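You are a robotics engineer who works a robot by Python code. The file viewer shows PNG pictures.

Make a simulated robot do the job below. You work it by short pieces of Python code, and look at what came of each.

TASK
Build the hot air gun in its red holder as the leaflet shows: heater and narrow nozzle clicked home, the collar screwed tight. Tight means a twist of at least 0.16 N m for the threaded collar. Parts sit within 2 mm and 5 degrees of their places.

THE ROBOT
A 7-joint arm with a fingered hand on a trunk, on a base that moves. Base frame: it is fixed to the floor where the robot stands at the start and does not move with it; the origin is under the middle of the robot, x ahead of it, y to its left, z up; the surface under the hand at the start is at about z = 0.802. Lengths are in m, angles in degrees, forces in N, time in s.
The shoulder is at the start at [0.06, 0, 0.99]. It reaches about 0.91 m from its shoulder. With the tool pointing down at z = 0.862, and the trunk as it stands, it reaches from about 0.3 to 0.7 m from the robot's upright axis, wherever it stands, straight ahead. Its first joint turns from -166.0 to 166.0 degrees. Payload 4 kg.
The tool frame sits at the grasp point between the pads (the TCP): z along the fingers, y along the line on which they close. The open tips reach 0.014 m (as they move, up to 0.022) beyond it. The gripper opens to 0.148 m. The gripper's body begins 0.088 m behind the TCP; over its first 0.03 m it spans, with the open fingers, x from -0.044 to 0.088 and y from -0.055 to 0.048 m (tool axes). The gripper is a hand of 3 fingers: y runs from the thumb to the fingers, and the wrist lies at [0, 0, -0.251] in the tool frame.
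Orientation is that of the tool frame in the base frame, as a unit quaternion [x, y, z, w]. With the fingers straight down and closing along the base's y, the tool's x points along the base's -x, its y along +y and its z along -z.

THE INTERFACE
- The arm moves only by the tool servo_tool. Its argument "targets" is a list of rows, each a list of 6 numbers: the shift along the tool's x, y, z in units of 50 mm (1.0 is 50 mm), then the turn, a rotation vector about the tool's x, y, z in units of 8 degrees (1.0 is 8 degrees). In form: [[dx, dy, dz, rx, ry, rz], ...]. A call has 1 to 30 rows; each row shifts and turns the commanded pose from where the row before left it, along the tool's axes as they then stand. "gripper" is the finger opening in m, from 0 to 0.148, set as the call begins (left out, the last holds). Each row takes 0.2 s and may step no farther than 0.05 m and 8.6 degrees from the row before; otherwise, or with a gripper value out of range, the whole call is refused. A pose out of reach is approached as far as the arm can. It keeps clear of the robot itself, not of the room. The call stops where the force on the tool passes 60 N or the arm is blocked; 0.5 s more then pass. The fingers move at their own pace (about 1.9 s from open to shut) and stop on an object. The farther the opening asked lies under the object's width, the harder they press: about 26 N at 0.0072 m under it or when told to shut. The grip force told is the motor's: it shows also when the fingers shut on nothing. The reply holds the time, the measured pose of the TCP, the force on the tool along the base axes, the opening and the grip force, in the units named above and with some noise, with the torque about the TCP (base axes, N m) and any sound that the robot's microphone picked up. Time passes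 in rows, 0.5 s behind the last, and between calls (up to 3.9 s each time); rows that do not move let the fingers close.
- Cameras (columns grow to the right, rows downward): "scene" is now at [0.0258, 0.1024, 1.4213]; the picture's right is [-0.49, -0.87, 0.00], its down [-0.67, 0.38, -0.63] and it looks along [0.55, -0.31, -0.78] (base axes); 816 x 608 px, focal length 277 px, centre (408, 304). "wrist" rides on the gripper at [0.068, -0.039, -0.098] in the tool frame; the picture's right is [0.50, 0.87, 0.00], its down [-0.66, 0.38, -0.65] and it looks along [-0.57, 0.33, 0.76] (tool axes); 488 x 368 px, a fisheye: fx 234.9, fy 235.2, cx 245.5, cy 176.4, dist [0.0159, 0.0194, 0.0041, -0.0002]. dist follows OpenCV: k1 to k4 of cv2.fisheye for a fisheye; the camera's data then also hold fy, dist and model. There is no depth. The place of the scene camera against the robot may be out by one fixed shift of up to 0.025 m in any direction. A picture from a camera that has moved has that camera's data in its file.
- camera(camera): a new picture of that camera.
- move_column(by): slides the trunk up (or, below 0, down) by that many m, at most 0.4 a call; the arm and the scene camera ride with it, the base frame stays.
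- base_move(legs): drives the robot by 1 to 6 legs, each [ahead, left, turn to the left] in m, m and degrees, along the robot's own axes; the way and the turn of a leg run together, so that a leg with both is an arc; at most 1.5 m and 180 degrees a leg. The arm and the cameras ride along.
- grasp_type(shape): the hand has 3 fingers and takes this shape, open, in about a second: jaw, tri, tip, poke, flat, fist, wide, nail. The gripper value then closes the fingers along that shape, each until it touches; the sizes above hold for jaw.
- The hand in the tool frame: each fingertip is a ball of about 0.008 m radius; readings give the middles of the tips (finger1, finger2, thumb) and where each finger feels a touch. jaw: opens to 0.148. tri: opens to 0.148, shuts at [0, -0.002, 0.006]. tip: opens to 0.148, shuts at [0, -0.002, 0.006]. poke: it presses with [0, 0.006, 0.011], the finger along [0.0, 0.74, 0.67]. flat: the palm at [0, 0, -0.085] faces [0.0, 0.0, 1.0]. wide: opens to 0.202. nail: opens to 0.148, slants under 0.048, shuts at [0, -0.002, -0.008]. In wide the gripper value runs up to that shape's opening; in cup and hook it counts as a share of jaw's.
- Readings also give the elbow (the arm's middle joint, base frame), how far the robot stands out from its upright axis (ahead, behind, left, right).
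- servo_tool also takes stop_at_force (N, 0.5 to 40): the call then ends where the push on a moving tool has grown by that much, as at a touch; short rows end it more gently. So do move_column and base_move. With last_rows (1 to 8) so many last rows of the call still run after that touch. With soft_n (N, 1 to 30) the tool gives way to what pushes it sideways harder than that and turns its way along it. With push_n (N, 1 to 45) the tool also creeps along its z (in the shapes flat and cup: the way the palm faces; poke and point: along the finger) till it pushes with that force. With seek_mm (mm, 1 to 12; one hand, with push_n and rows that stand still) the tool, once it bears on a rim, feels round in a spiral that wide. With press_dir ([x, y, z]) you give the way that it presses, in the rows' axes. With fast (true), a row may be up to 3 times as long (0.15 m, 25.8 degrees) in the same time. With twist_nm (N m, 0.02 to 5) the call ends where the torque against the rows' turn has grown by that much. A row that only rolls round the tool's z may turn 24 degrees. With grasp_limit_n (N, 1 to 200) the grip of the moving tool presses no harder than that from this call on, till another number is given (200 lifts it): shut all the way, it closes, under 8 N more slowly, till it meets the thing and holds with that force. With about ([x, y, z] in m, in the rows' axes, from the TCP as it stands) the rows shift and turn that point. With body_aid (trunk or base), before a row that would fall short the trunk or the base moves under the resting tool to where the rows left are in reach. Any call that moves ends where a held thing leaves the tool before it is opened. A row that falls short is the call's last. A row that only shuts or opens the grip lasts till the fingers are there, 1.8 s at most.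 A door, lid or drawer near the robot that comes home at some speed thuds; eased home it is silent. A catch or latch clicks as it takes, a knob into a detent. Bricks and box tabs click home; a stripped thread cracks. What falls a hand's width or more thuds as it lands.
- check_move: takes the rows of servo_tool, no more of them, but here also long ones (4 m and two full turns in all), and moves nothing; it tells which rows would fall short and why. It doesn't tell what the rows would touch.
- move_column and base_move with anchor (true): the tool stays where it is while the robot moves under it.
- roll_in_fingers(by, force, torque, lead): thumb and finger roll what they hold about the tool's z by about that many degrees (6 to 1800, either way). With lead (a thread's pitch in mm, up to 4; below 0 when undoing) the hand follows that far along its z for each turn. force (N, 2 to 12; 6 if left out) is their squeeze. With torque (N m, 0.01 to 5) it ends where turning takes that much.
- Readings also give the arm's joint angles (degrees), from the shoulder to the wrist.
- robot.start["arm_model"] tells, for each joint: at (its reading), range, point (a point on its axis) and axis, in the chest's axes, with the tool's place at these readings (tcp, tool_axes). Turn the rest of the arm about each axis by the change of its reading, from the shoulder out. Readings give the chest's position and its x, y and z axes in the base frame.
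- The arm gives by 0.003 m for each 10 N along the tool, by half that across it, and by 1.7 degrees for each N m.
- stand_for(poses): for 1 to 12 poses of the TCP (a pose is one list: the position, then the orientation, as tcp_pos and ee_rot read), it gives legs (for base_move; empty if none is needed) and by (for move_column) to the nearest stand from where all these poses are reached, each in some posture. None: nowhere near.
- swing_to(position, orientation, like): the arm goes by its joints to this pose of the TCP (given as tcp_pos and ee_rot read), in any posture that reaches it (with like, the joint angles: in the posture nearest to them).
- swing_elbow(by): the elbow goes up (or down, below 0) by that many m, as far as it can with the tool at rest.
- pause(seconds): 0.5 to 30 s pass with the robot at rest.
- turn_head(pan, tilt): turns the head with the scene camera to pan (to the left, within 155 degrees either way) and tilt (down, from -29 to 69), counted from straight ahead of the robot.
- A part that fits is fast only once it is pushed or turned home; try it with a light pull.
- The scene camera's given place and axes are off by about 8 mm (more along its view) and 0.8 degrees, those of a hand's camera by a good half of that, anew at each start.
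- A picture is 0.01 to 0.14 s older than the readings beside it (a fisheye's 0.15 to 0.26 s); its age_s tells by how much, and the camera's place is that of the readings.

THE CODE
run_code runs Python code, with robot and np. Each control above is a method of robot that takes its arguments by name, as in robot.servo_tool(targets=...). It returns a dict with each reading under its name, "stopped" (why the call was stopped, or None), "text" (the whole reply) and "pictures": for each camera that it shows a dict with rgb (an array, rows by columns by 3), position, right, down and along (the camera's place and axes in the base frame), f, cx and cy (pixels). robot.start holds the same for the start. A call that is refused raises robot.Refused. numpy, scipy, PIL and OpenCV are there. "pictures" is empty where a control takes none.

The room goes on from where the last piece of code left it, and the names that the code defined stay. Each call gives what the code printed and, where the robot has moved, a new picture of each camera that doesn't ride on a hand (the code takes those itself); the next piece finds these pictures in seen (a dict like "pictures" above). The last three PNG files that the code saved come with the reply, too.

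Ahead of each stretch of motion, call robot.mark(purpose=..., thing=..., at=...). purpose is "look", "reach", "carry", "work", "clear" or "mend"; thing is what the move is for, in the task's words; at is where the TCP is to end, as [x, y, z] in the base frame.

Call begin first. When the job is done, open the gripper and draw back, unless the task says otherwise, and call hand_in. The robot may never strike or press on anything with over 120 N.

Request:
begin()

```text
The code runs in /workdir/runs/start0.
clock: 0.0
tcp_pos: [0.3768, -0.0766, 1.0384]
ee_rot: [0.001, 1.0, 0.0, 0.0]
wrist_force: [0.8, -0.2, -0.1]
moment: [0.03, -0.02, 0.0]
opening: 0.148
finger_force: 0.0
shape: jaw
fingertips: [[0.0712, 0.0404, 0.0061], [-0.0706, 0.0415, 0.0064], [-0.0002, -0.0816, 0.0054]]
joint angles: [-31.5, -7.8, -40.7, 109.1, -5.2, 76.9, -97.7]
elbow: [0.0581, -0.0331, 1.3263]
trunk travel left (down, up): [-0.425, 0.165]
robot x, y, heading: [-0.0009, -0.0023, -0.0]
stands out: [0.46, 0.285, 0.301, 0.261]
chest position: [0.0001, -0.0001, 0.9901]
chest axes: [[1.0, 0.0, 0.0], [0.0, 1.0, 0.0], [0.0, 0.0, 1.0]]
head pan, tilt: [-29.6, 50.9]
at 0 s; pictures: scene
```

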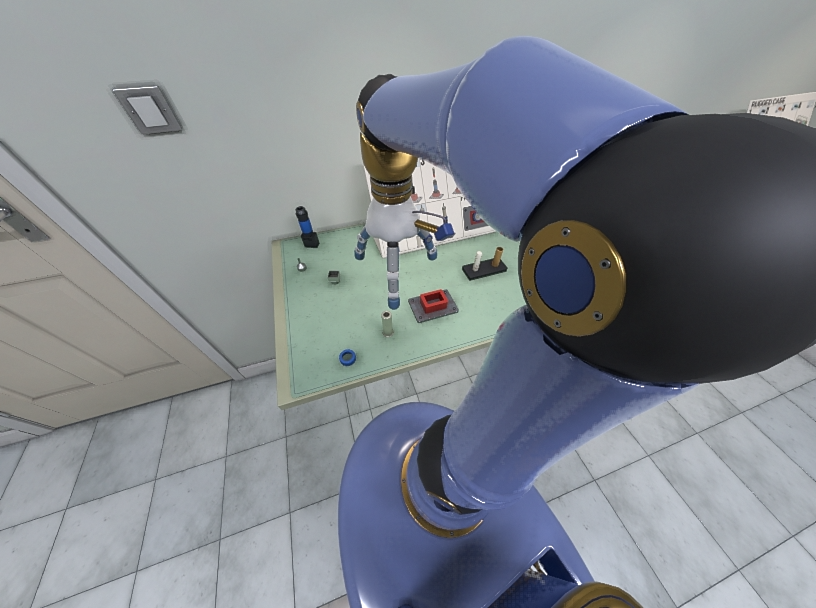

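```python
from PIL import Image
import cv2, json
print(robot.start.keys())
print(robot.start['arm_model'])
r=robot.camera(camera='scene'); s0=r['pictures']['scene']
r=robot.camera(camera='wrist'); w0=r['pictures']['wrist']
print({k:v for k,v in s0.items() if k!='rgb'})
print({k:v for k,v in w0.items() if k!='rgb'})
def crop(p,box,sc,name):
    im=Image.fromarray(p['rgb'] if isinstance(p,dict) else p).crop(box)
    im=im.resize((int(im.width*sc),int(im.height*sc)),Image.BICUBIC); im.save(name)
crop(s0,(260,150,540,420),4,'a.png')
crop(w0,(0,0,488,368),2.5,'b.png')
```

```text
dict_keys(['stopped', 'text', 'clock', 'tcp_pos', 'ee_rot', 'wrist_force', 'moment', 'opening', 'finger_force', 'shape', 'fingertips', 'joint angles', 'elbow', 'trunk travel left (down, up)', 'robot x, y, heading', 'stands out', 'chest position', 'chest axes', 'head pan, tilt', 'pictures', 'arm_model'])
{'at': [-31.51, -7.76, -40.66, 109.07, -5.19, 76.9, -97.69], 'range': [[-164.0, 164.0], [-84.0, 118.0], [-147.0, 147.0], [2.0, 147.0], [-164.0, 164.0], [-115.0, 115.0], [-172.0, 172.0]], 'point': [[0.06, 0.0, -0.1617], [0.06, 0.0, 0.0002], [0.0484, -0.0072, 0.1003], [0.0571, -0.0297, 0.3375], [0.1647, -0.0476, 0.3494], [0.3769, -0.0763, 0.2995], [0.3769, -0.0763, 0.2295]], 'axis': [[0.0, 0.0, -1.0], [-0.5227, 0.8525, 0.0], [-0.1151, -0.0706, 0.9908], [0.1538, 0.9842, 0.088], [0.9651, -0.1305, -0.2269], [0.134, 0.991, -0.0001], [-0.0002, 0.0, -1.0]], 'slides': [False, False, False, False, False, False, False], 'tcp': [0.3769, -0.0763, 0.0488], 'tool_axes': [[-1.0, 0.0003, 0.0002], [0.0003, 1.0, 0.0], [-0.0002, 0.0, -1.0]]}
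{'position': array([0.0258, 0.1024, 1.4213]), 'right': array([-0.4933, -0.8699,  0.    ]), 'down': array([-0.6749,  0.3827, -0.6309]), 'along': array([ 0.5488, -0.3113, -0.7759]), 'f': 277.2, 'cx': 408.0, 'cy': 304.0, 'age_s': 0.085}
{'position': array([ 0.3107, -0.1162,  1.1361]), 'right': array([-4.991e-01,  8.666e-01,  2.000e-04]), 'down': array([0.6557, 0.3775, 0.6538]), 'along': array([ 0.5666,  0.3265, -0.7566]), 'f': 234.9, 'cx': 245.5, 'cy': 176.4, 'fy': 235.2, 'dist': array([ 0.0159,  0.0194,  0.0041, -0.0002]), 'model': 'fisheye', 'age_s': 0.181}
at 0 s; pictures: a.png, b.png
```

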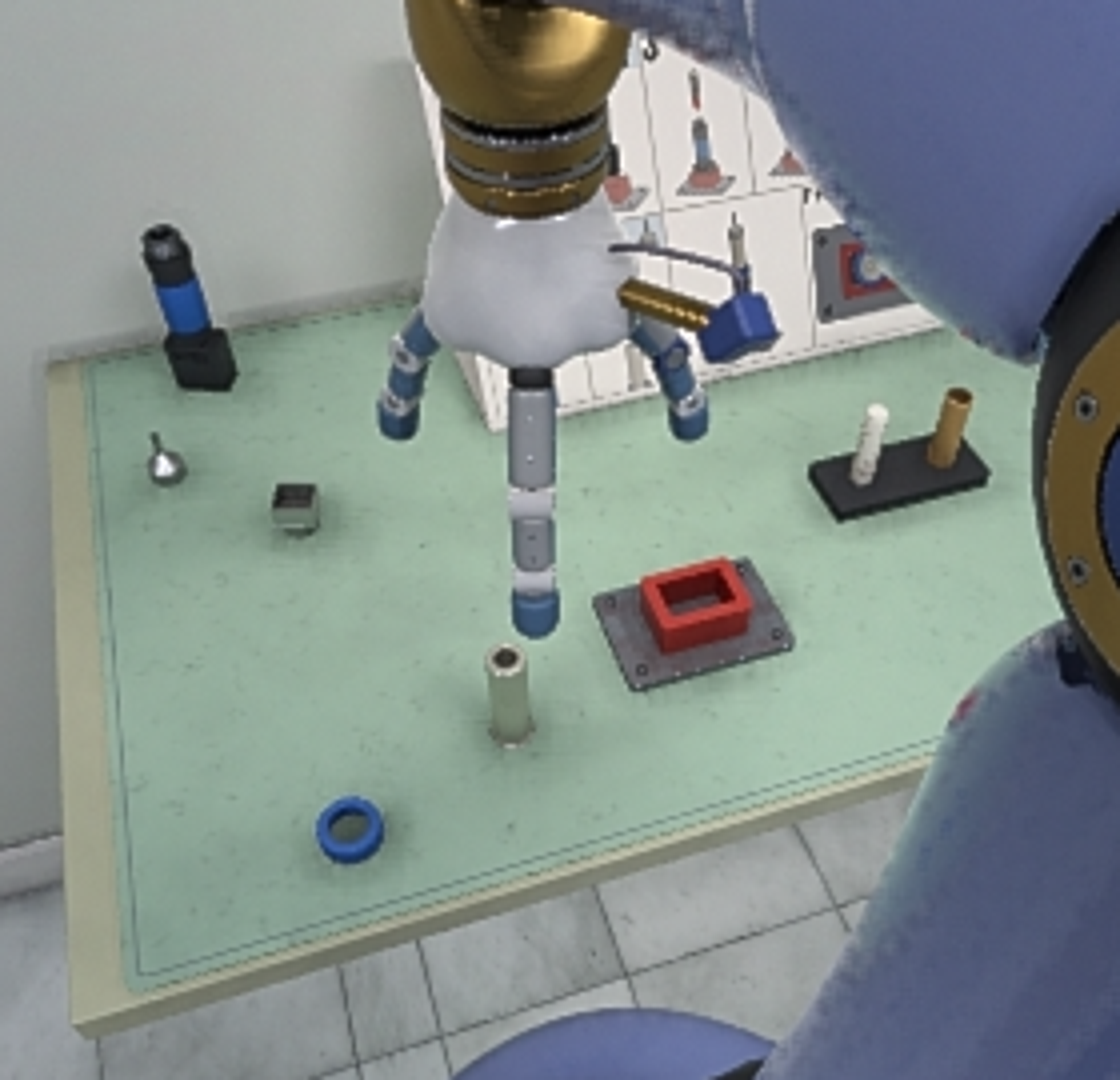

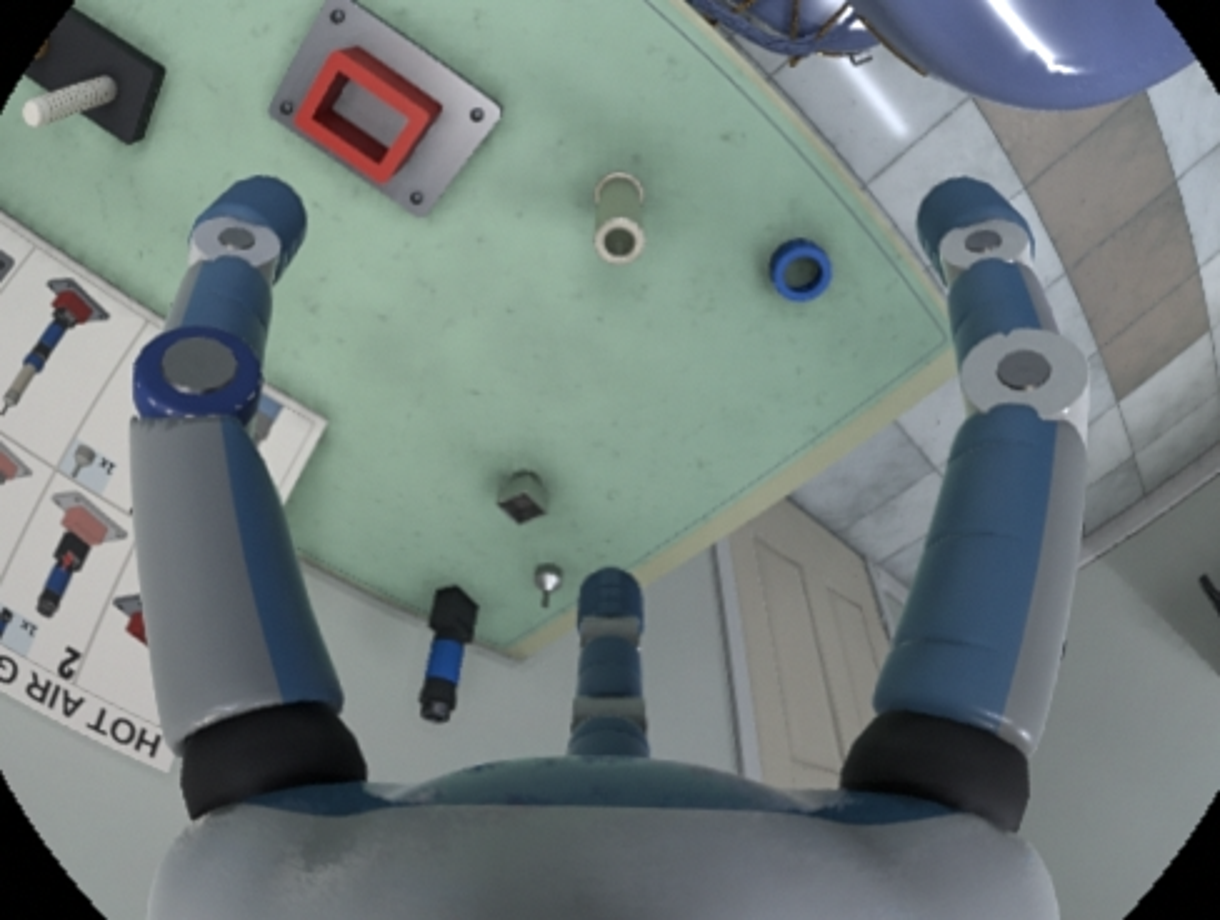

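```python
from scipy.spatial.transform import Rotation as Rot
def ray(p,u,v):
    if p.get('model')=='fisheye':
        K=np.array([[p['f'],0,p['cx']],[0,p['fy'],p['cy']],[0,0,1.]])
        xd=(u-p['cx'])/p['f']; yd=(v-p['cy'])/p['fy']
        td=np.hypot(xd,yd); th=td; k=p['dist']
        for i in range(20):
            f=th*(1+k[0]*th**2+k[1]*th**4+k[2]*th**6+k[3]*th**8)-td
            df=1+3*k[0]*th**2+5*k[1]*th**4+7*k[2]*th**6+9*k[3]*th**8
            th-=f/df
        s=np.sin(th)/max(td,1e-9)
        d=np.array([xd*s,yd*s,np.cos(th)])
    else:
        d=np.array([(u-p['cx'])/p['f'],(v-p['cy'])/p['f'],1.])
    d=d[0]*np.array(p['right'])+d[1]*np.array(p['down'])+d[2]*np.array(p['along'])
    return np.array(p['position']),d/np.linalg.norm(d)
def proj(p,X):
    X=np.atleast_2d(X)-p['position']
    c=np.stack([X@p['right'],X@p['down'],X@p['along']],1)
    if p.get('model')=='fisheye':
        r=np.hypot(c[:,0],c[:,1]); th=np.arctan2(r,c[:,2]); k=p['dist']
        td=th*(1+k[0]*th**2+k[1]*th**4+k[2]*th**6+k[3]*th**8)
        o=np.stack([p['cx']+p['f']*td*c[:,0]/np.maximum(r,1e-9),p['cy']+p['fy']*td*c[:,1]/np.maximum(r,1e-9)],1)
    else:
        o=np.stack([p['cx']+p['f']*c[:,0]/c[:,2],p['cy']+p['f']*c[:,1]/c[:,2]],1)
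    return o if len(o)>1 else o[0]
def onz(p,u,v,z=0.802):
    o,d=ray(p,u,v); return o+d*(z-o[2])/d[2]
def tri(obs):
    A=np.zeros((3,3));b=np.zeros(3);rs=[]
    for p,u,v in obs:
        o,d=ray(p,u,v);M=np.eye(3)-np.outer(d,d);A+=M;b+=M@o;rs.append((o,M))
    X=np.linalg.solve(A,b)
    return X,[round(float(np.linalg.norm(M@(X-o))),4) for o,M in rs]
np.set_printoptions(precision=4,suppress=True)
S=lambda x,y:(s0,260+x/4-.5,150+y/4-.5)
W=lambda x,y:(w0,x/2.5-.5,y/2.5-.5)
for n,a,b in [('collar',(350,826),(801,271)),('tubetop',(507,658),(619,241)),('handletop',(160,236),(435,712)),('nozzle tip',(155,433),(545,605)),('sq top',(295,493),(522,507)),('white top',(877,410),(33,114)),
  ('screw1',(611,603),(416,198)),('screw2',(642,669),(477,115)),('screw3',(776,634),(338,16)),('screw4',(743,568),(287,107)),('leaf corner',(495,430),(327,423))]:
    print(n,tri([S(*a),W(*b)]))
for n,a in [('tube base',(512,730)),('handle base',(205,375)),('nozzle',(168,470)),('sq',(297,522)),('white',(863,480)),('brown',(942,460)),('tbl',(80,1025)),('tbl2',(50,362)),('tbl3',(925,760))]:
    print(n,onz(*S(*a)))
def rect(p,center,f,w,h,up=np.array([0,0,1.])):
    al=np.array(center)-p['position']; al/=np.linalg.norm(al)
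    ri=np.cross(al,up); ri/=np.linalg.norm(ri); dn=np.cross(al,ri)
    uu,vv=np.meshgrid(np.arange(w)-w/2,np.arange(h)-h/2)
    X=p['position']+al+(uu.reshape(-1,1)*ri+vv.reshape(-1,1)*dn)/f
    m=proj(p,X).reshape(h,w,2).astype(np.float32)
    img=cv2.remap(p['rgb'],m[...,0],m[...,1],cv2.INTER_CUBIC)
    return dict(rgb=img,position=p['position'],right=ri,down=dn,along=al,f=f,cx=w/2,cy=h/2)
def save(p,n): Image.fromarray(p['rgb'] if isinstance(p,dict) else p).save(n)
save(rect(w0,[0.6,-0.2,0.9],900,1100,900),'a.png')
crop(s0,(370,140,520,270),8,'b.png')
```

```text
collar (array([0.386 , 0.0651, 0.8007]), [0.0081, 0.0081])
tubetop (array([ 0.4051, -0.0585,  0.8727]), [0.0076, 0.0076])
handletop (array([0.9288, 0.0099, 0.8968]), [0.0067, 0.0067])
nozzle tip (array([0.7968, 0.0759, 0.8066]), [0.0089, 0.0089])
sq top (array([ 0.6753, -0.0017,  0.8036]), [0.0101, 0.0101])
white top (array([ 0.436 , -0.3481,  0.9243]), [0.0054, 0.0054])
screw1 (array([ 0.4533, -0.1621,  0.817 ]), [0.0075, 0.0075])
screw2 (array([ 0.3919, -0.1494,  0.821 ]), [0.0062, 0.0062])
screw3 (array([ 0.3673, -0.2362,  0.8351]), [0.0034, 0.0034])
screw4 (array([ 0.4159, -0.2403,  0.8518]), [0.0032, 0.0032])
leaf corner (array([ 0.7016, -0.1858,  0.7706]), [0.0084, 0.0084])
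tube base [ 0.4072 -0.0512  0.802 ]
handle base [0.8706 0.015  0.802 ]
nozzle [0.7675 0.0772 0.802 ]
sq [0.6606 0.0067 0.802 ]
white [ 0.4815 -0.4038  0.802 ]
brown [ 0.4683 -0.4743  0.802 ]
tbl [0.3514 0.2453 0.802 ]
tbl2 [0.956  0.1291 0.802 ]
tbl3 [ 0.2536 -0.2749  0.802 ]
at 0 s; pictures: a.png, b.png
```

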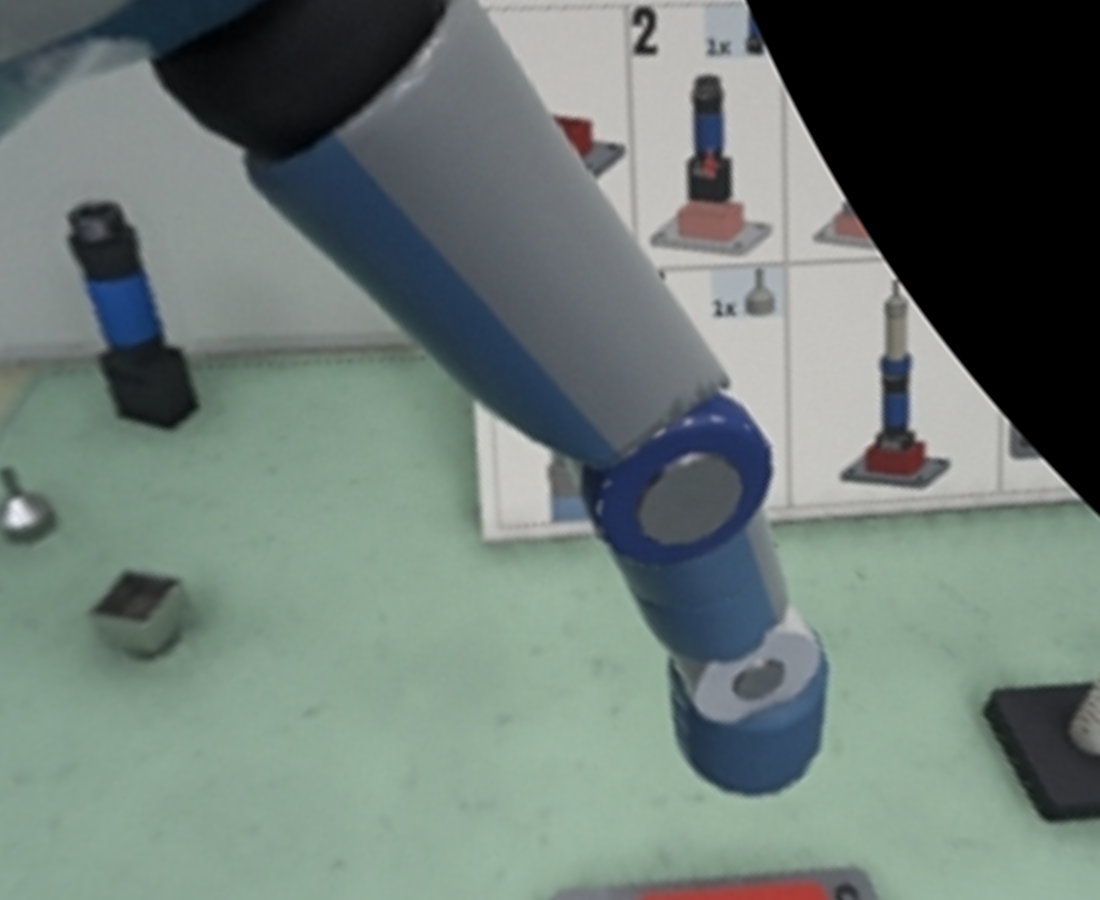

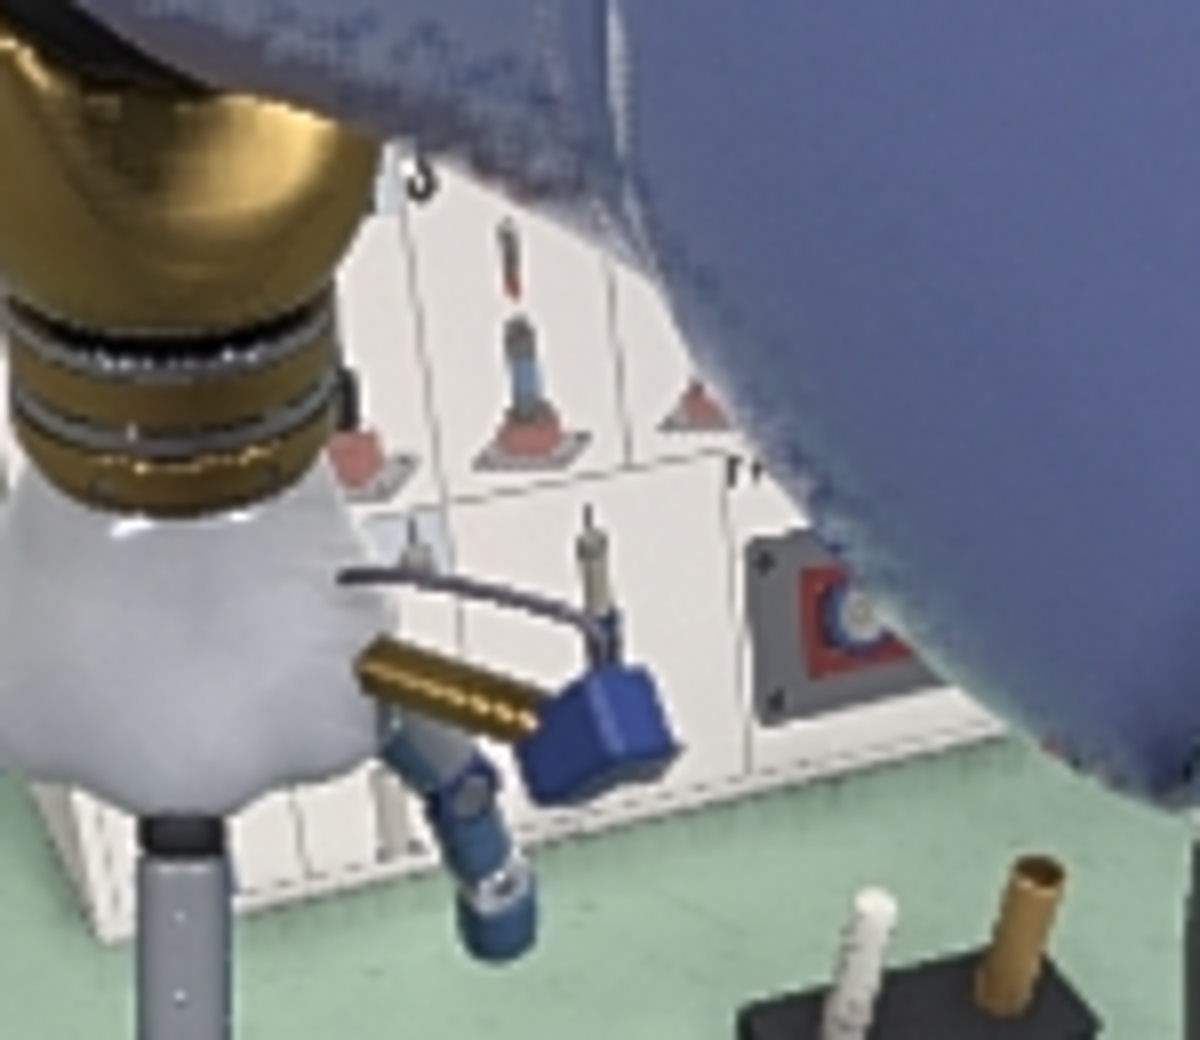

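```python
def Rdown(psi):
    # tool pointing down; psi = heading in which the wrist camera looks
    return Rot.from_euler('z',psi-30,degrees=True)*Rot.from_quat([0,1,0,0])
def pose(p,psi): return list(map(float,p))+list(map(float,Rdown(psi).as_quat()))
for name,ps in [('handle',[pose([0.87,0.015,0.93],-10),pose([0.87,0.015,1.0],-10)]),
  ('handle+holder',[pose([0.87,0.015,0.93],-10),pose([0.87,0.015,1.0],-10),pose([0.41,-0.2,0.93],-10),pose([0.41,-0.2,1.0],-10)]),
  ('nozzle',[pose([0.77,0.077,0.82],-10),pose([0.41,-0.2,1.1],-10)]),
  ('rest',[pose([0.386,0.065,0.81],-10),pose([0.405,-0.055,0.87],-10),pose([0.48,-0.4,0.87],-10),pose([0.47,-0.47,0.87],-10),pose([0.41,-0.2,1.12],-10)]),
  ('all',[pose([0.87,0.015,0.93],-10),pose([0.386,0.065,0.81],-10),pose([0.405,-0.055,0.87],-10),pose([0.48,-0.4,0.87],-10),pose([0.47,-0.47,0.87],-10),pose([0.41,-0.2,1.12],-10)])]:
    try:
        r=robot.stand_for(poses=ps); print(name,r['text'] if r else r)
    except Exception as e: print(name,e)
crop(s0,(230,300,630,608),3,'a.png')
crop(w0,(250,0,488,250),4,'b.png')
for z in (0.15,0.3,0.45): print(z,[onz(s0,u,v,z) for u,v in [(400,403),(345,470),(338,520),(450,408)]])
print([onz(s0,u,v,0) for u,v in [(240,378),(120,405),(275,368)]])
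```

```text
handle legs: [[0.375, 0.15, 0.0]]
by: 0.1
handle+holder legs: [[0.375, 0.15, 0.0]]
by: 0.1
nozzle legs: [[0.225, 0.0, 0.0]]
by: -0.1
rest legs: [[0.075, -0.075, 0.0]]
by: 0.1
all legs: None
by: None
0.15 [array([ 0.4347, -0.0874,  0.15  ]), array([0.3087, 0.2298, 0.15  ]), array([0.1737, 0.3096, 0.15  ]), array([ 0.3031, -0.2736,  0.15  ])]
0.3 [array([ 0.3864, -0.065 ,  0.3   ]), array([0.2753, 0.2147, 0.3   ]), array([0.1563, 0.2852, 0.3   ]), array([ 0.2704, -0.2293,  0.3   ])]
0.45 [array([ 0.3382, -0.0426,  0.45  ]), array([0.242 , 0.1997, 0.45  ]), array([0.1388, 0.2607, 0.45  ]), array([ 0.2376, -0.1849,  0.45  ])]
[array([1.0306, 0.5811, 0.    ]), array([1.1781, 1.1367, 0.    ]), array([0.9969, 0.4023, 0.    ])]
at 0 s; pictures: scene, a.png, b.png
```

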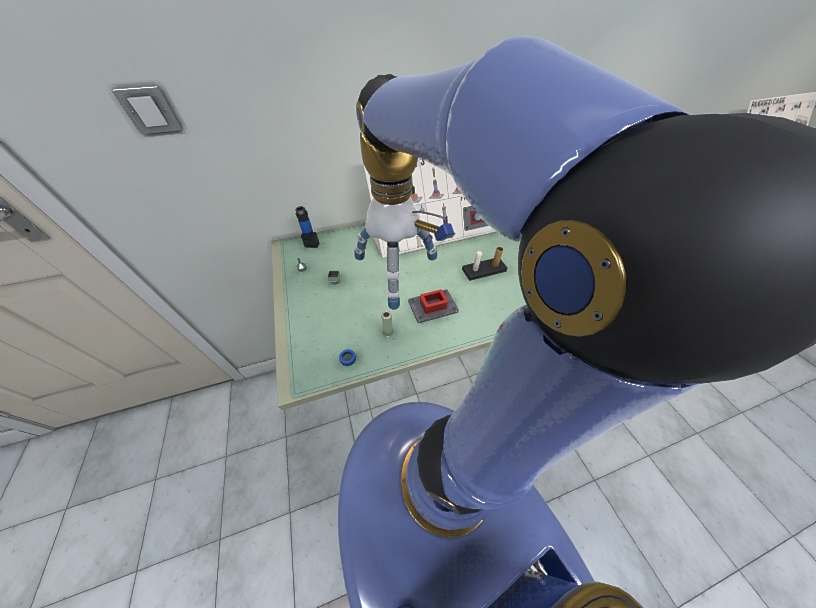

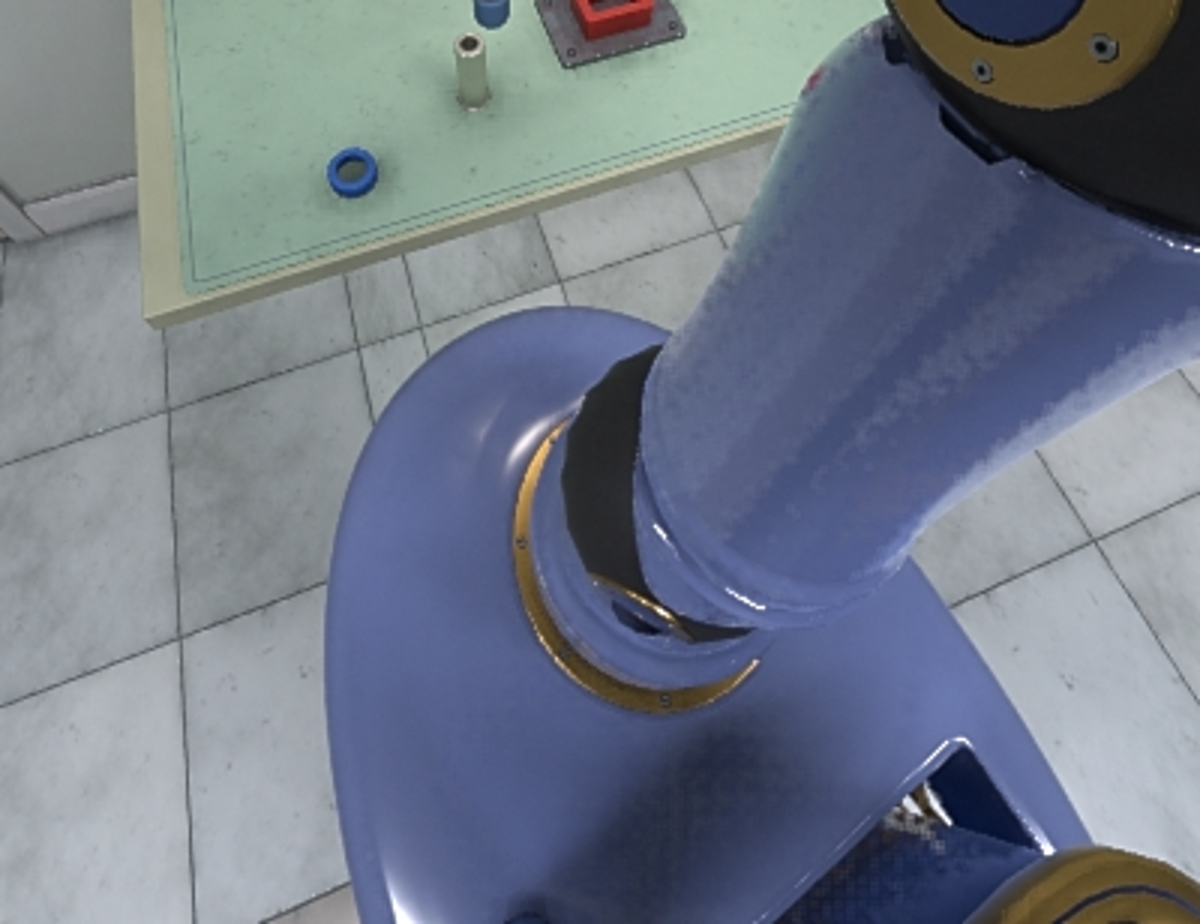

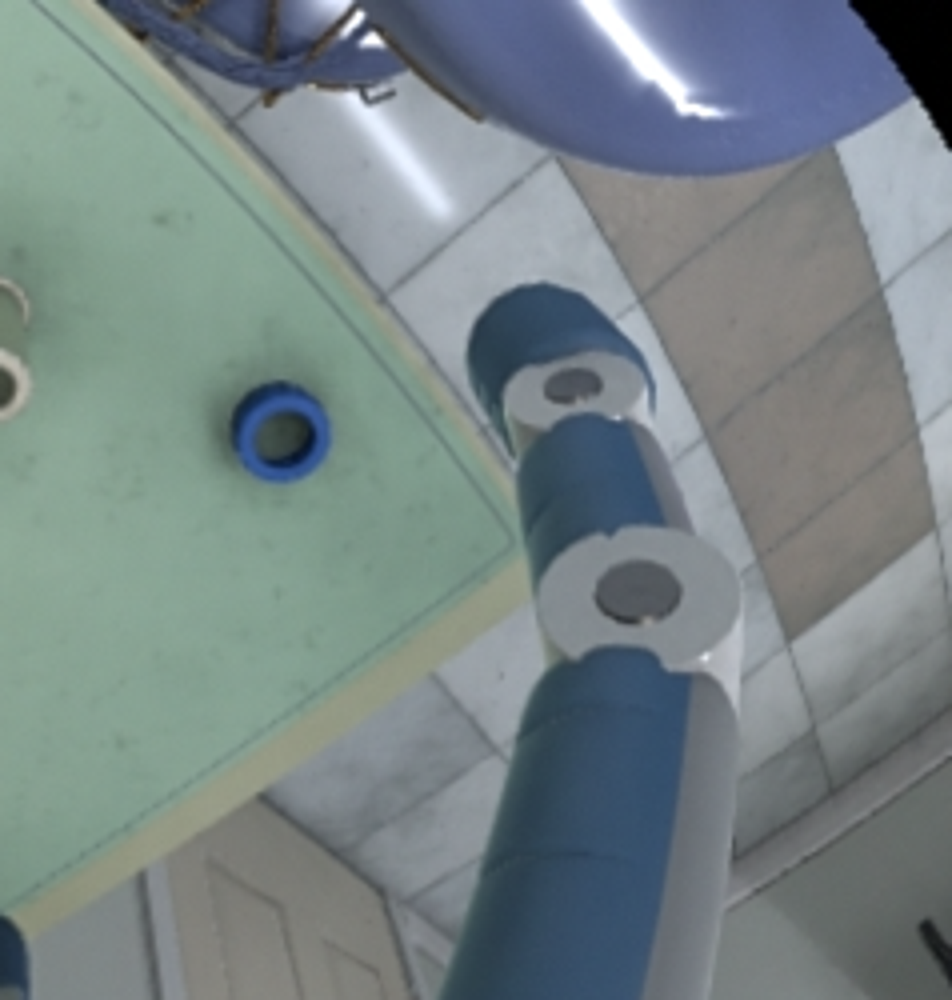

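```python
import matplotlib; matplotlib.use('Agg')
import matplotlib.pyplot as plt
so=[(450,410),(425,403),(400,405),(375,417),(358,435),(346,465),(340,500),(339,540),(345,600),(535,490),(565,530),(590,575)]
wo=[(250+x/4,y/4) for x,y in [(365,5),(420,70),(490,125),(570,160),(690,175),(800,160),(900,108)]]
fig,ax=plt.subplots(2,3,figsize=(15,10))
for a,z in zip(ax.ravel(),(0.5,0.6,0.65,0.7,0.75,0.8)):
    P=np.array([onz(s0,u,v,z) for u,v in so]);Q=np.array([onz(w0,u,v,z) for u,v in wo])
    a.plot(P[:,0],P[:,1],'bo');a.plot(Q[:,0],Q[:,1],'rx');a.set_title(z);a.axis('equal');a.grid()
plt.savefig('a.png',dpi=70)
print([onz(w0,250+x/4,y/4,0.1) for x,y in [(130,20),(200,65),(320,88),(400,70)]])
print([onz(w0,x/2.5,y/2.5,0.802) for x,y in [(690,10),(790,110),(930,260),(790,495),(525,657)]])
```

```text
Traceback (most recent call last):
  File "code4", line 2, in <module>
    import matplotlib; matplotlib.use('Agg')
    ^^^^^^^^^^^^^^^^^
ModuleNotFoundError: No module named 'matplotlib'
at 0 s; pictures: none, as the robot has not moved
```

```python
so=[(450,410),(425,403),(400,405),(375,417),(358,435),(346,465),(340,500),(339,540),(345,600),(535,490),(565,530),(590,575)]
wo=[(250+x/4,y/4) for x,y in [(365,5),(420,70),(490,125),(570,160),(690,175),(800,160),(900,108)]]
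img=np.full((800,1200,3),255,np.uint8)
for i,z in enumerate((0.4,0.5,0.6,0.7,0.75,0.8)):
    ox,oy=(i%3)*400+200,(i//3)*400+250
    f=lambda P:(int(ox-P[1]*600),int(oy-P[0]*600))
    for g in np.arange(-.2,.41,.1):
        cv2.line(img,f([g,-.3]),f([g,.3]),(220,220,220));cv2.line(img,f([-.2,g-.1]),f([.4,g-.1]),(220,220,220))
    cv2.circle(img,f([0,0]),4,(0,0,0),-1)
    for u,v in so: cv2.circle(img,f(onz(s0,u,v,z)),3,(0,0,255),-1)
    for u,v in wo: cv2.circle(img,f(onz(w0,u,v,z)),3,(255,0,0),-1)
    cv2.putText(img,str(z),(ox-30,oy+40),0,0.7,(0,0,0))
save(img,'a.png')
print([onz(w0,250+x/4,y/4,0.1) for x,y in [(130,20),(200,65),(320,88),(400,70)]])
print([onz(w0,x/2.5,y/2.5,0.802) for x,y in [(690,10),(790,110),(930,260),(790,495),(525,657)]])
W=lambda x,y:(w0,x/2.5-.5,y/2.5-.5)
for n,a,z in [('collar',(801,271),.815),('tube base',(619,195),.803),('handle base',(455,603),.802),('nozzle',(548,577),.81),('sq',(522,485),.802),('white',(108,88),.812),
  ('screw1',(416,198),.808),('screw2',(477,115),.808),('screw3',(338,16),.808),('screw4',(287,107),.808),('leaf corner',(327,423),.802)]:
    print(n,onz(*W(*a),z))
```

```text
[array([0.2271, 0.007 , 0.1   ]), array([0.2263, 0.0926, 0.1   ]), array([0.1698, 0.2116, 0.1   ]), array([0.0976, 0.2712, 0.1   ])]
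[array([ 0.2873, -0.0843,  0.802 ]), array([ 0.3026, -0.0082,  0.802 ]), array([0.3212, 0.1297, 0.802 ]), array([0.5388, 0.1872, 0.802 ]), array([0.9072, 0.1057, 0.802 ])]
collar [0.3763 0.0517 0.815 ]
tube base [ 0.3968 -0.0639  0.803 ]
handle base [ 0.8376 -0.0064  0.802 ]
nozzle [0.7311 0.0534 0.81  ]
sq [ 0.6382 -0.0145  0.802 ]
white [ 0.4593 -0.3923  0.812 ]
screw1 [ 0.4515 -0.1687  0.808 ]
screw2 [ 0.3912 -0.1558  0.808 ]
screw3 [ 0.3712 -0.2507  0.808 ]
screw4 [ 0.4309 -0.2631  0.808 ]
leaf corner [ 0.657  -0.1792  0.802 ]
at 0 s; pictures: a.png
```

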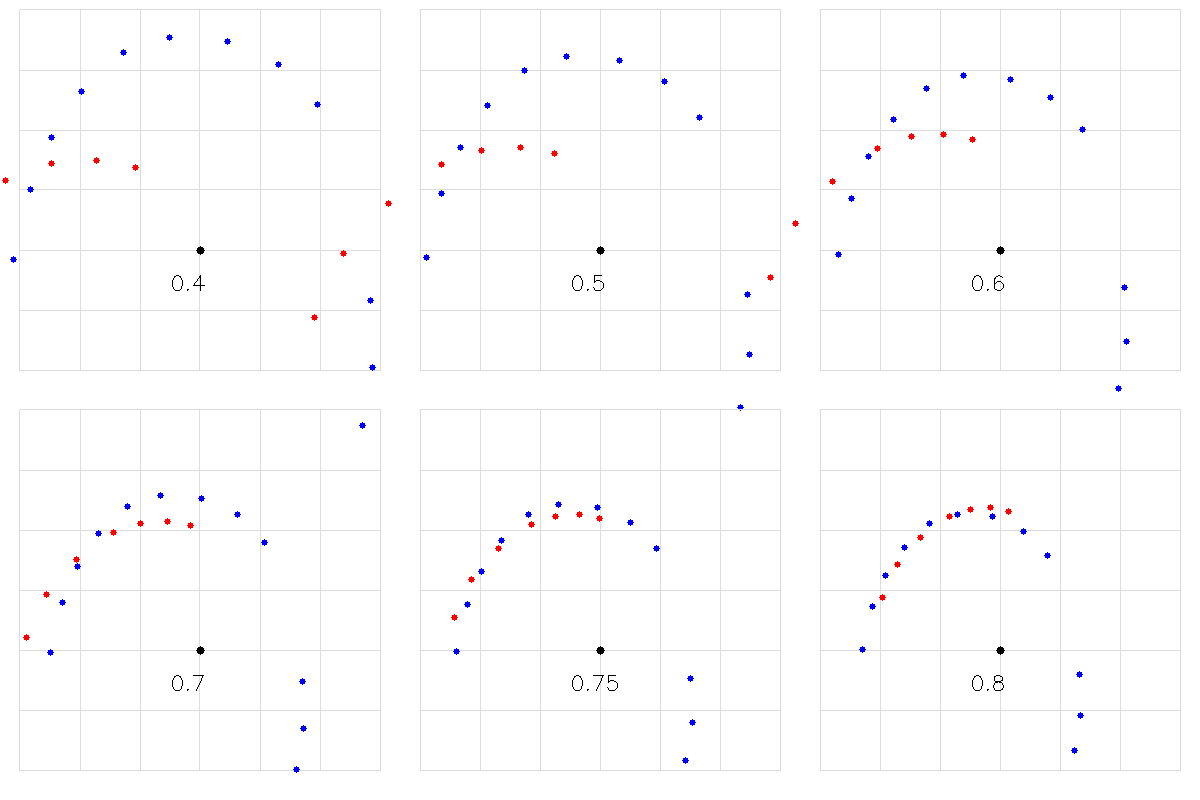

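```python
last={}
log=[]
def upd(r,show=True):
    global last
    last=r
    log.append({k:v for k,v in r.items() if k not in('pictures',)})
    if show:
        R=Rot.from_quat(r['ee_rot']); z=R.apply([0,0,1]); c=R.apply([-0.866,0.5,0])
        print('t',r['clock'],'tcp',r['tcp_pos'],'z',z.round(4),'psi %.1f'%np.degrees(np.arctan2(c[1],c[0])),'F',r['wrist_force'],'M',r['moment'],'open',r['opening'],'ff',r['finger_force'],'STOP',r['stopped'])
        extra=[l for l in r['text'].split('\n') if l.split(':')[0] not in('clock','tcp_pos','ee_rot','wrist_force','moment','opening','finger_force','shape','elbow','stands out','chest axes','head pan, tilt','chest position','trunk travel left (down, up)')]
        print('   ',' | '.join(extra))
    return r
upd(robot.start)
def cur(): return np.array(last['tcp_pos'],float),Rot.from_quat(last['ee_rot'])
def rows_of(P,Rs):
    rows=[]
    for i in range(1,len(P)):
        d=Rs[i-1].inv().apply(P[i]-P[i-1])/0.05
        w=(Rs[i-1].inv()*Rs[i]).as_rotvec(degrees=True)/8
        rows.append([float(x) for x in np.r_[d,w]])
    return rows
def plan(way,R1=None,step=0.04,dang=7.0,start=None,blend=0.04,rspan=(0,1),nmin=2):
    # smooth path through waypoints with rounded corners and eased ends
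    p0,R0=start if start else cur()
    R1=R0 if R1 is None else R1
    pts=[p0]+[np.array(w,float) for w in way]
    dense=[pts[0]]
    for i in range(1,len(pts)-1):
        a,b,c=pts[i-1],pts[i],pts[i+1]
        la,lc=np.linalg.norm(b-a),np.linalg.norm(c-b)
        ra,rc=min(blend,la/2),min(blend,lc/2)
        A=b+(a-b)/la*ra;C=b+(c-b)/lc*rc
        for t in np.linspace(0,1,12): dense.append((1-t)**2*A+2*t*(1-t)*b+t*t*C)
    dense.append(pts[-1]);dense=np.array(dense)
    s=np.r_[0,np.cumsum(np.linalg.norm(np.diff(dense,axis=0),axis=1)+1e-9)]
    rv=(R0.inv()*R1).as_rotvec(); ang=np.degrees(np.linalg.norm(rv))
    n=max(nmin,int(np.ceil(s[-1]/step)),int(np.ceil(ang/dang/(rspan[1]-rspan[0]))))
    if n>3:
        n+=2; w=np.ones(n); w[0]=w[-1]=0.35; w[1]=w[-2]=0.75
    else: w=np.ones(n)
    u=np.r_[0,np.cumsum(w)]/w.sum()
    P=np.stack([np.interp(u*s[-1],s,dense[:,k]) for k in range(3)],1)
    ur=np.clip((u-rspan[0])/(rspan[1]-rspan[0]),0,1)
    Rs=[R0*Rot.from_rotvec(rv*x) for x in ur]
    return rows_of(P,Rs)
def go(way,R1=None,step=0.04,dang=7.0,blend=0.04,rspan=(0,1),hold=0,nmin=2,start=None,**kw):
    rows=plan(way,R1,step,dang,start,blend,rspan,nmin)+[[0]*6]*hold
    assert len(rows)<=30,len(rows)
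    return upd(robot.servo_tool(targets=rows,**kw))
pics=[]
def snap(cam='wrist'):
    r=robot.camera(camera=cam); p=dict(r['pictures'][cam]); p['cam']=cam
    for k in('tcp_pos','ee_rot','fingertips','opening','joint angles','robot x, y, heading','chest position','head pan, tilt'): p[k]=r.get(k,last.get(k))
    pics.append(p); return p
print(robot.camera(camera='wrist').keys())
print(tri([(s0,364,166),W(165,768)]))
# planned view of the leaflet
L0=np.array([0.657,-0.179,0.802]); ly=np.array([-0.19,-0.98,0]); lup=np.array([0.05,-0.01,0.28])
def camof(p,R):
    return dict(w0,position=np.array(p)+R.apply([0.068,-0.039,-0.098]),right=R.apply([0.5,0.866,0]),down=R.apply([-0.656,0.378,-0.654]),along=R.apply([-0.566,0.327,0.757]))
def tilted(psi,t): return Rot.from_rotvec(-t*np.array([-np.sin(np.radians(psi)),np.cos(np.radians(psi)),0]),degrees=True)*Rdown(psi)
out=[]
for p,psi,t in [([0.38,-0.25,1.10],-28,25),([0.38,-0.28,1.08],-22,30),([0.40,-0.30,1.10],-20,22),([0.40,-0.2,1.12],-35,25)]:
    c=camof(p,tilted(psi,t)); im=w0['rgb'].copy()
    for a in np.linspace(0,0.48,6):
        q=proj(c,[L0+ly*a+lup*b for b in np.linspace(0,1,10)]); cv2.polylines(im,[q.astype(np.int32)],False,(255,0,0))
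    for b in (0,.45,.9,1):
        q=proj(c,[L0+ly*a+lup*b for a in np.linspace(0,.48,10)]); cv2.polylines(im,[q.astype(np.int32)],False,(255,0,0))
    out.append(im)
save(np.vstack([np.hstack(out[:2]),np.hstack(out[2:])]),'a.png')
```

```text
t 0.0 tcp [0.3768, -0.0766, 1.0384] z [ 0.  0. -1.] psi 29.9 F [0.8, -0.2, -0.1] M [0.03, -0.02, 0.0] open 0.148 ff 0.0 STOP None
    fingertips: [[0.0712, 0.0404, 0.0061], [-0.0706, 0.0415, 0.0064], [-0.0002, -0.0816, 0.0054]] | joint angles: [-31.5, -7.8, -40.7, 109.1, -5.2, 76.9, -97.7] | robot x, y, heading: [-0.0009, -0.0023, -0.0]
dict_keys(['stopped', 'text', 'taken', 'pictures'])
(array([ 0.8058, -0.2012,  1.052 ]), [0.0102, 0.0102])
at 0 s; pictures: a.png
```

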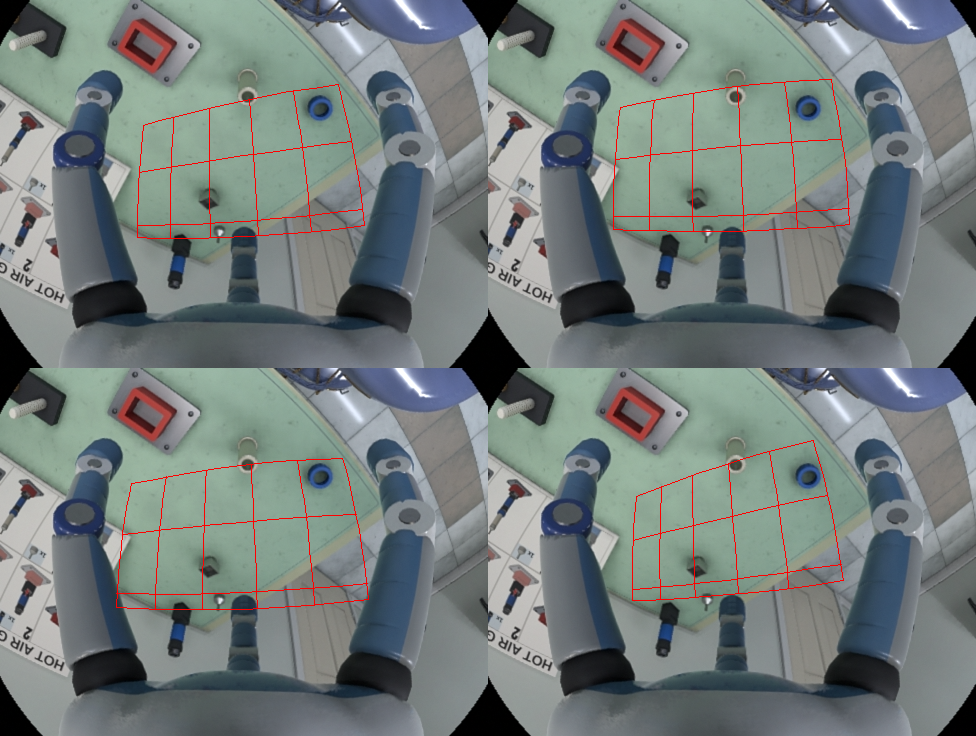

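```python
tgt=[0.45,-0.29,1.06]
robot.mark(purpose='look',thing='leaflet',at=tgt)
go([tgt],tilted(-20,18))
w1=snap(); s1=snap('scene')
save(rect(w1,[0.66,-0.39,0.92],950,1400,1000),'a.png')
crop(w1,(0,0,488,368),2.5,'b.png')
```

```text
t 2.5 tcp [0.4505, -0.2891, 1.06] z [ 0.2886 -0.1057 -0.9516] psi -19.8 F [0.6, 0.1, 0.4] M [0.0, -0.02, 0.02] open 0.148 ff 0.0 STOP None
    fingertips: [[0.0712, 0.0404, 0.0061], [-0.0706, 0.0415, 0.0064], [-0.0002, -0.0816, 0.0054]] | joint angles: [-6.8, 14.0, -56.1, 90.9, 21.6, 66.1, -93.3] | joints allow a turn about the tool's z of: [300.0, -80.0] | robot x, y, heading: [-0.0009, -0.0023, -0.0]
at 2 s; pictures: scene, a.png, b.png
```

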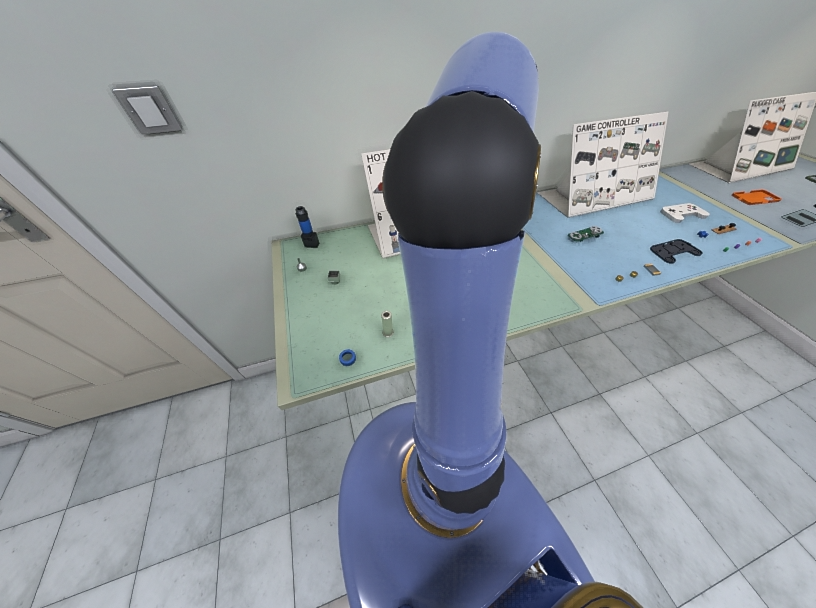

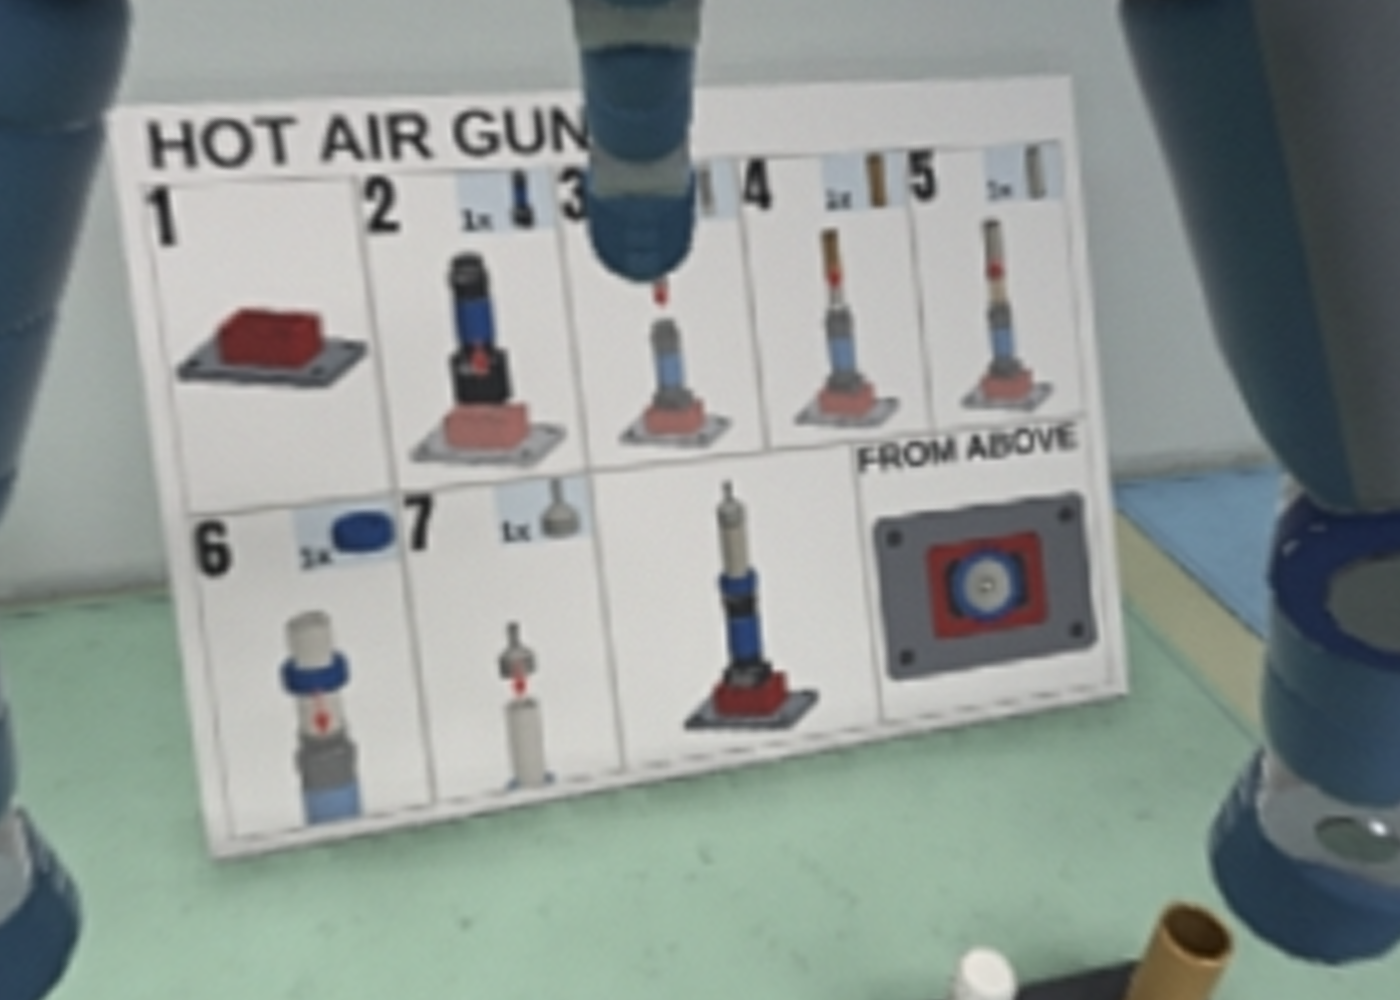

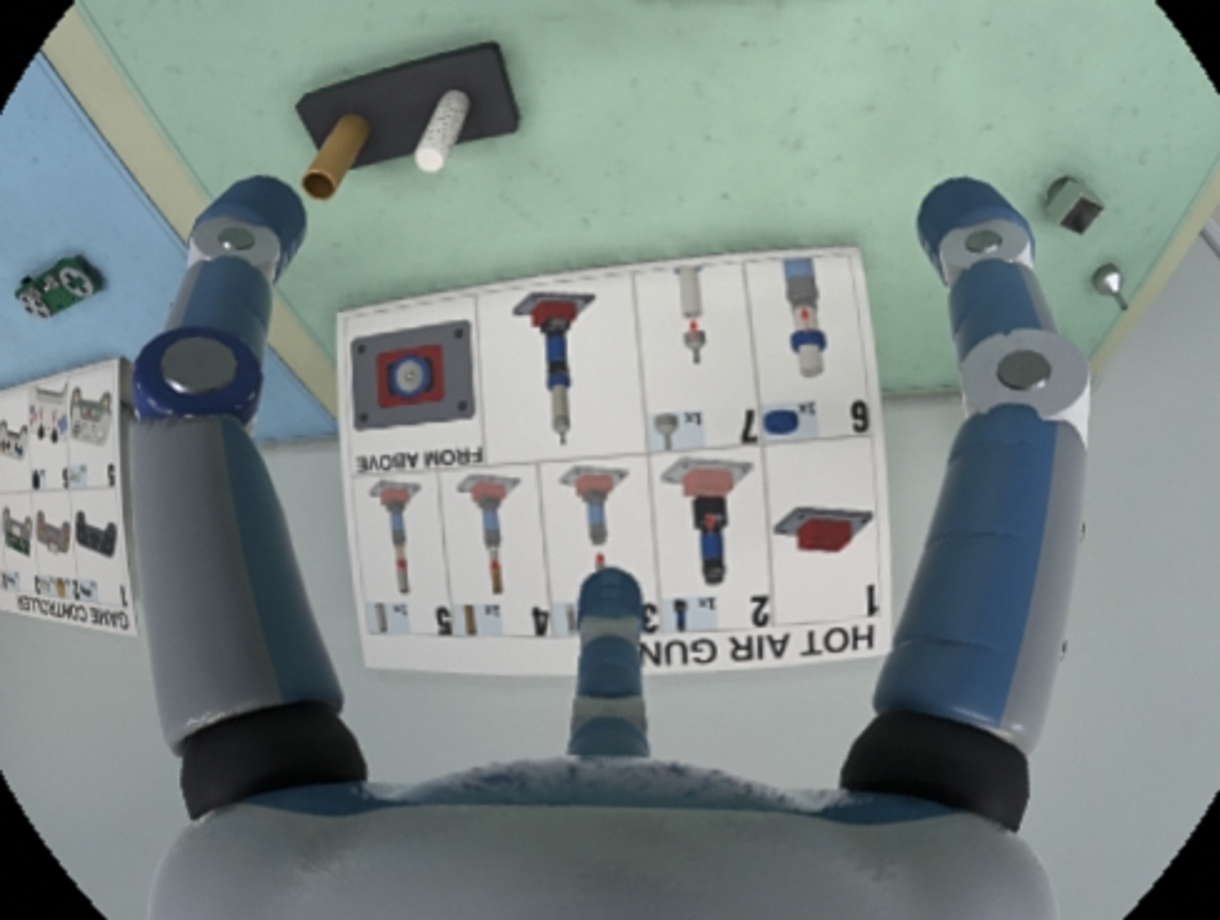

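```python
def snapn(n=6,cam='wrist'):
    ps=[robot.camera(camera=cam)['pictures'][cam] for i in range(n)]
    p=dict(ps[-1]); p['cam']=cam
    p['rgb']=np.clip(np.mean([q['rgb'].astype(float) for q in ps],0)+.5,0,255).astype(np.uint8)
    for k in('position','right','down','along'): p[k]=np.mean([q[k] for q in ps],0)
    p['spread']=np.std([q['position'] for q in ps],0)
    for k in('tcp_pos','ee_rot','fingertips','opening','joint angles','robot x, y, heading','chest position','head pan, tilt'): p[k]=last.get(k)
    pics.append(p); return p
w1=snapn(8); print(w1['spread'],w1['position'])
W1=lambda x,y:(w1,x/2.5-.5,y/2.5-.5)
for n,a,b in [('white top',(33,114),(430,159)),('nozzle tip',(545,605),(1125,307)),('sq top',(522,507),(1081,214)),('leaf',(327,423),(860,246)),('leaf top',(165,768),(891,652)),('rack',(165,68),(497,43))]:
    print(n,tri([W(*a),W1(*b)]))
def lookpix(p,u,v,f,w,h,up=np.array([0,0,1.])):
    o,d=ray(p,u,v); return rect(p,o+d,f,w,h,up)
a=lookpix(w1,556/2.5,365/2.5,2600,600,900)['rgb'];b=lookpix(w1,710/2.5,520/2.5,2600,600,900)['rgb']
save(np.hstack([a,b]),'a.png')
a=lookpix(w1,410/2.5,378/2.5,2800,800,700)['rgb'];b=lookpix(w1,805/2.5,340/2.5,2200,500,700)['rgb']
save(np.hstack([a,b]),'b.png')
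save(lookpix(w1,400/2.5,120/2.5,2400,1100,800),'c.png')
```

```text
[0. 0. 0.] [ 0.3518 -0.2541  1.13  ]
white top (array([ 0.4598, -0.3895,  0.8782]), [0.0012, 0.0012])
nozzle tip (array([0.7213, 0.0486, 0.8521]), [0.0028, 0.0028])
sq top (array([ 0.6266, -0.0155,  0.8388]), [0.0021, 0.0021])
leaf (array([ 0.645 , -0.1765,  0.816 ]), [0.0018, 0.0018])
leaf top (array([ 0.7766, -0.2046,  1.0645]), [0.0028, 0.0028])
rack (array([ 0.4389, -0.3546,  0.805 ]), [0.0023, 0.0023])
at 2 s; pictures: a.png, b.png, c.png
```

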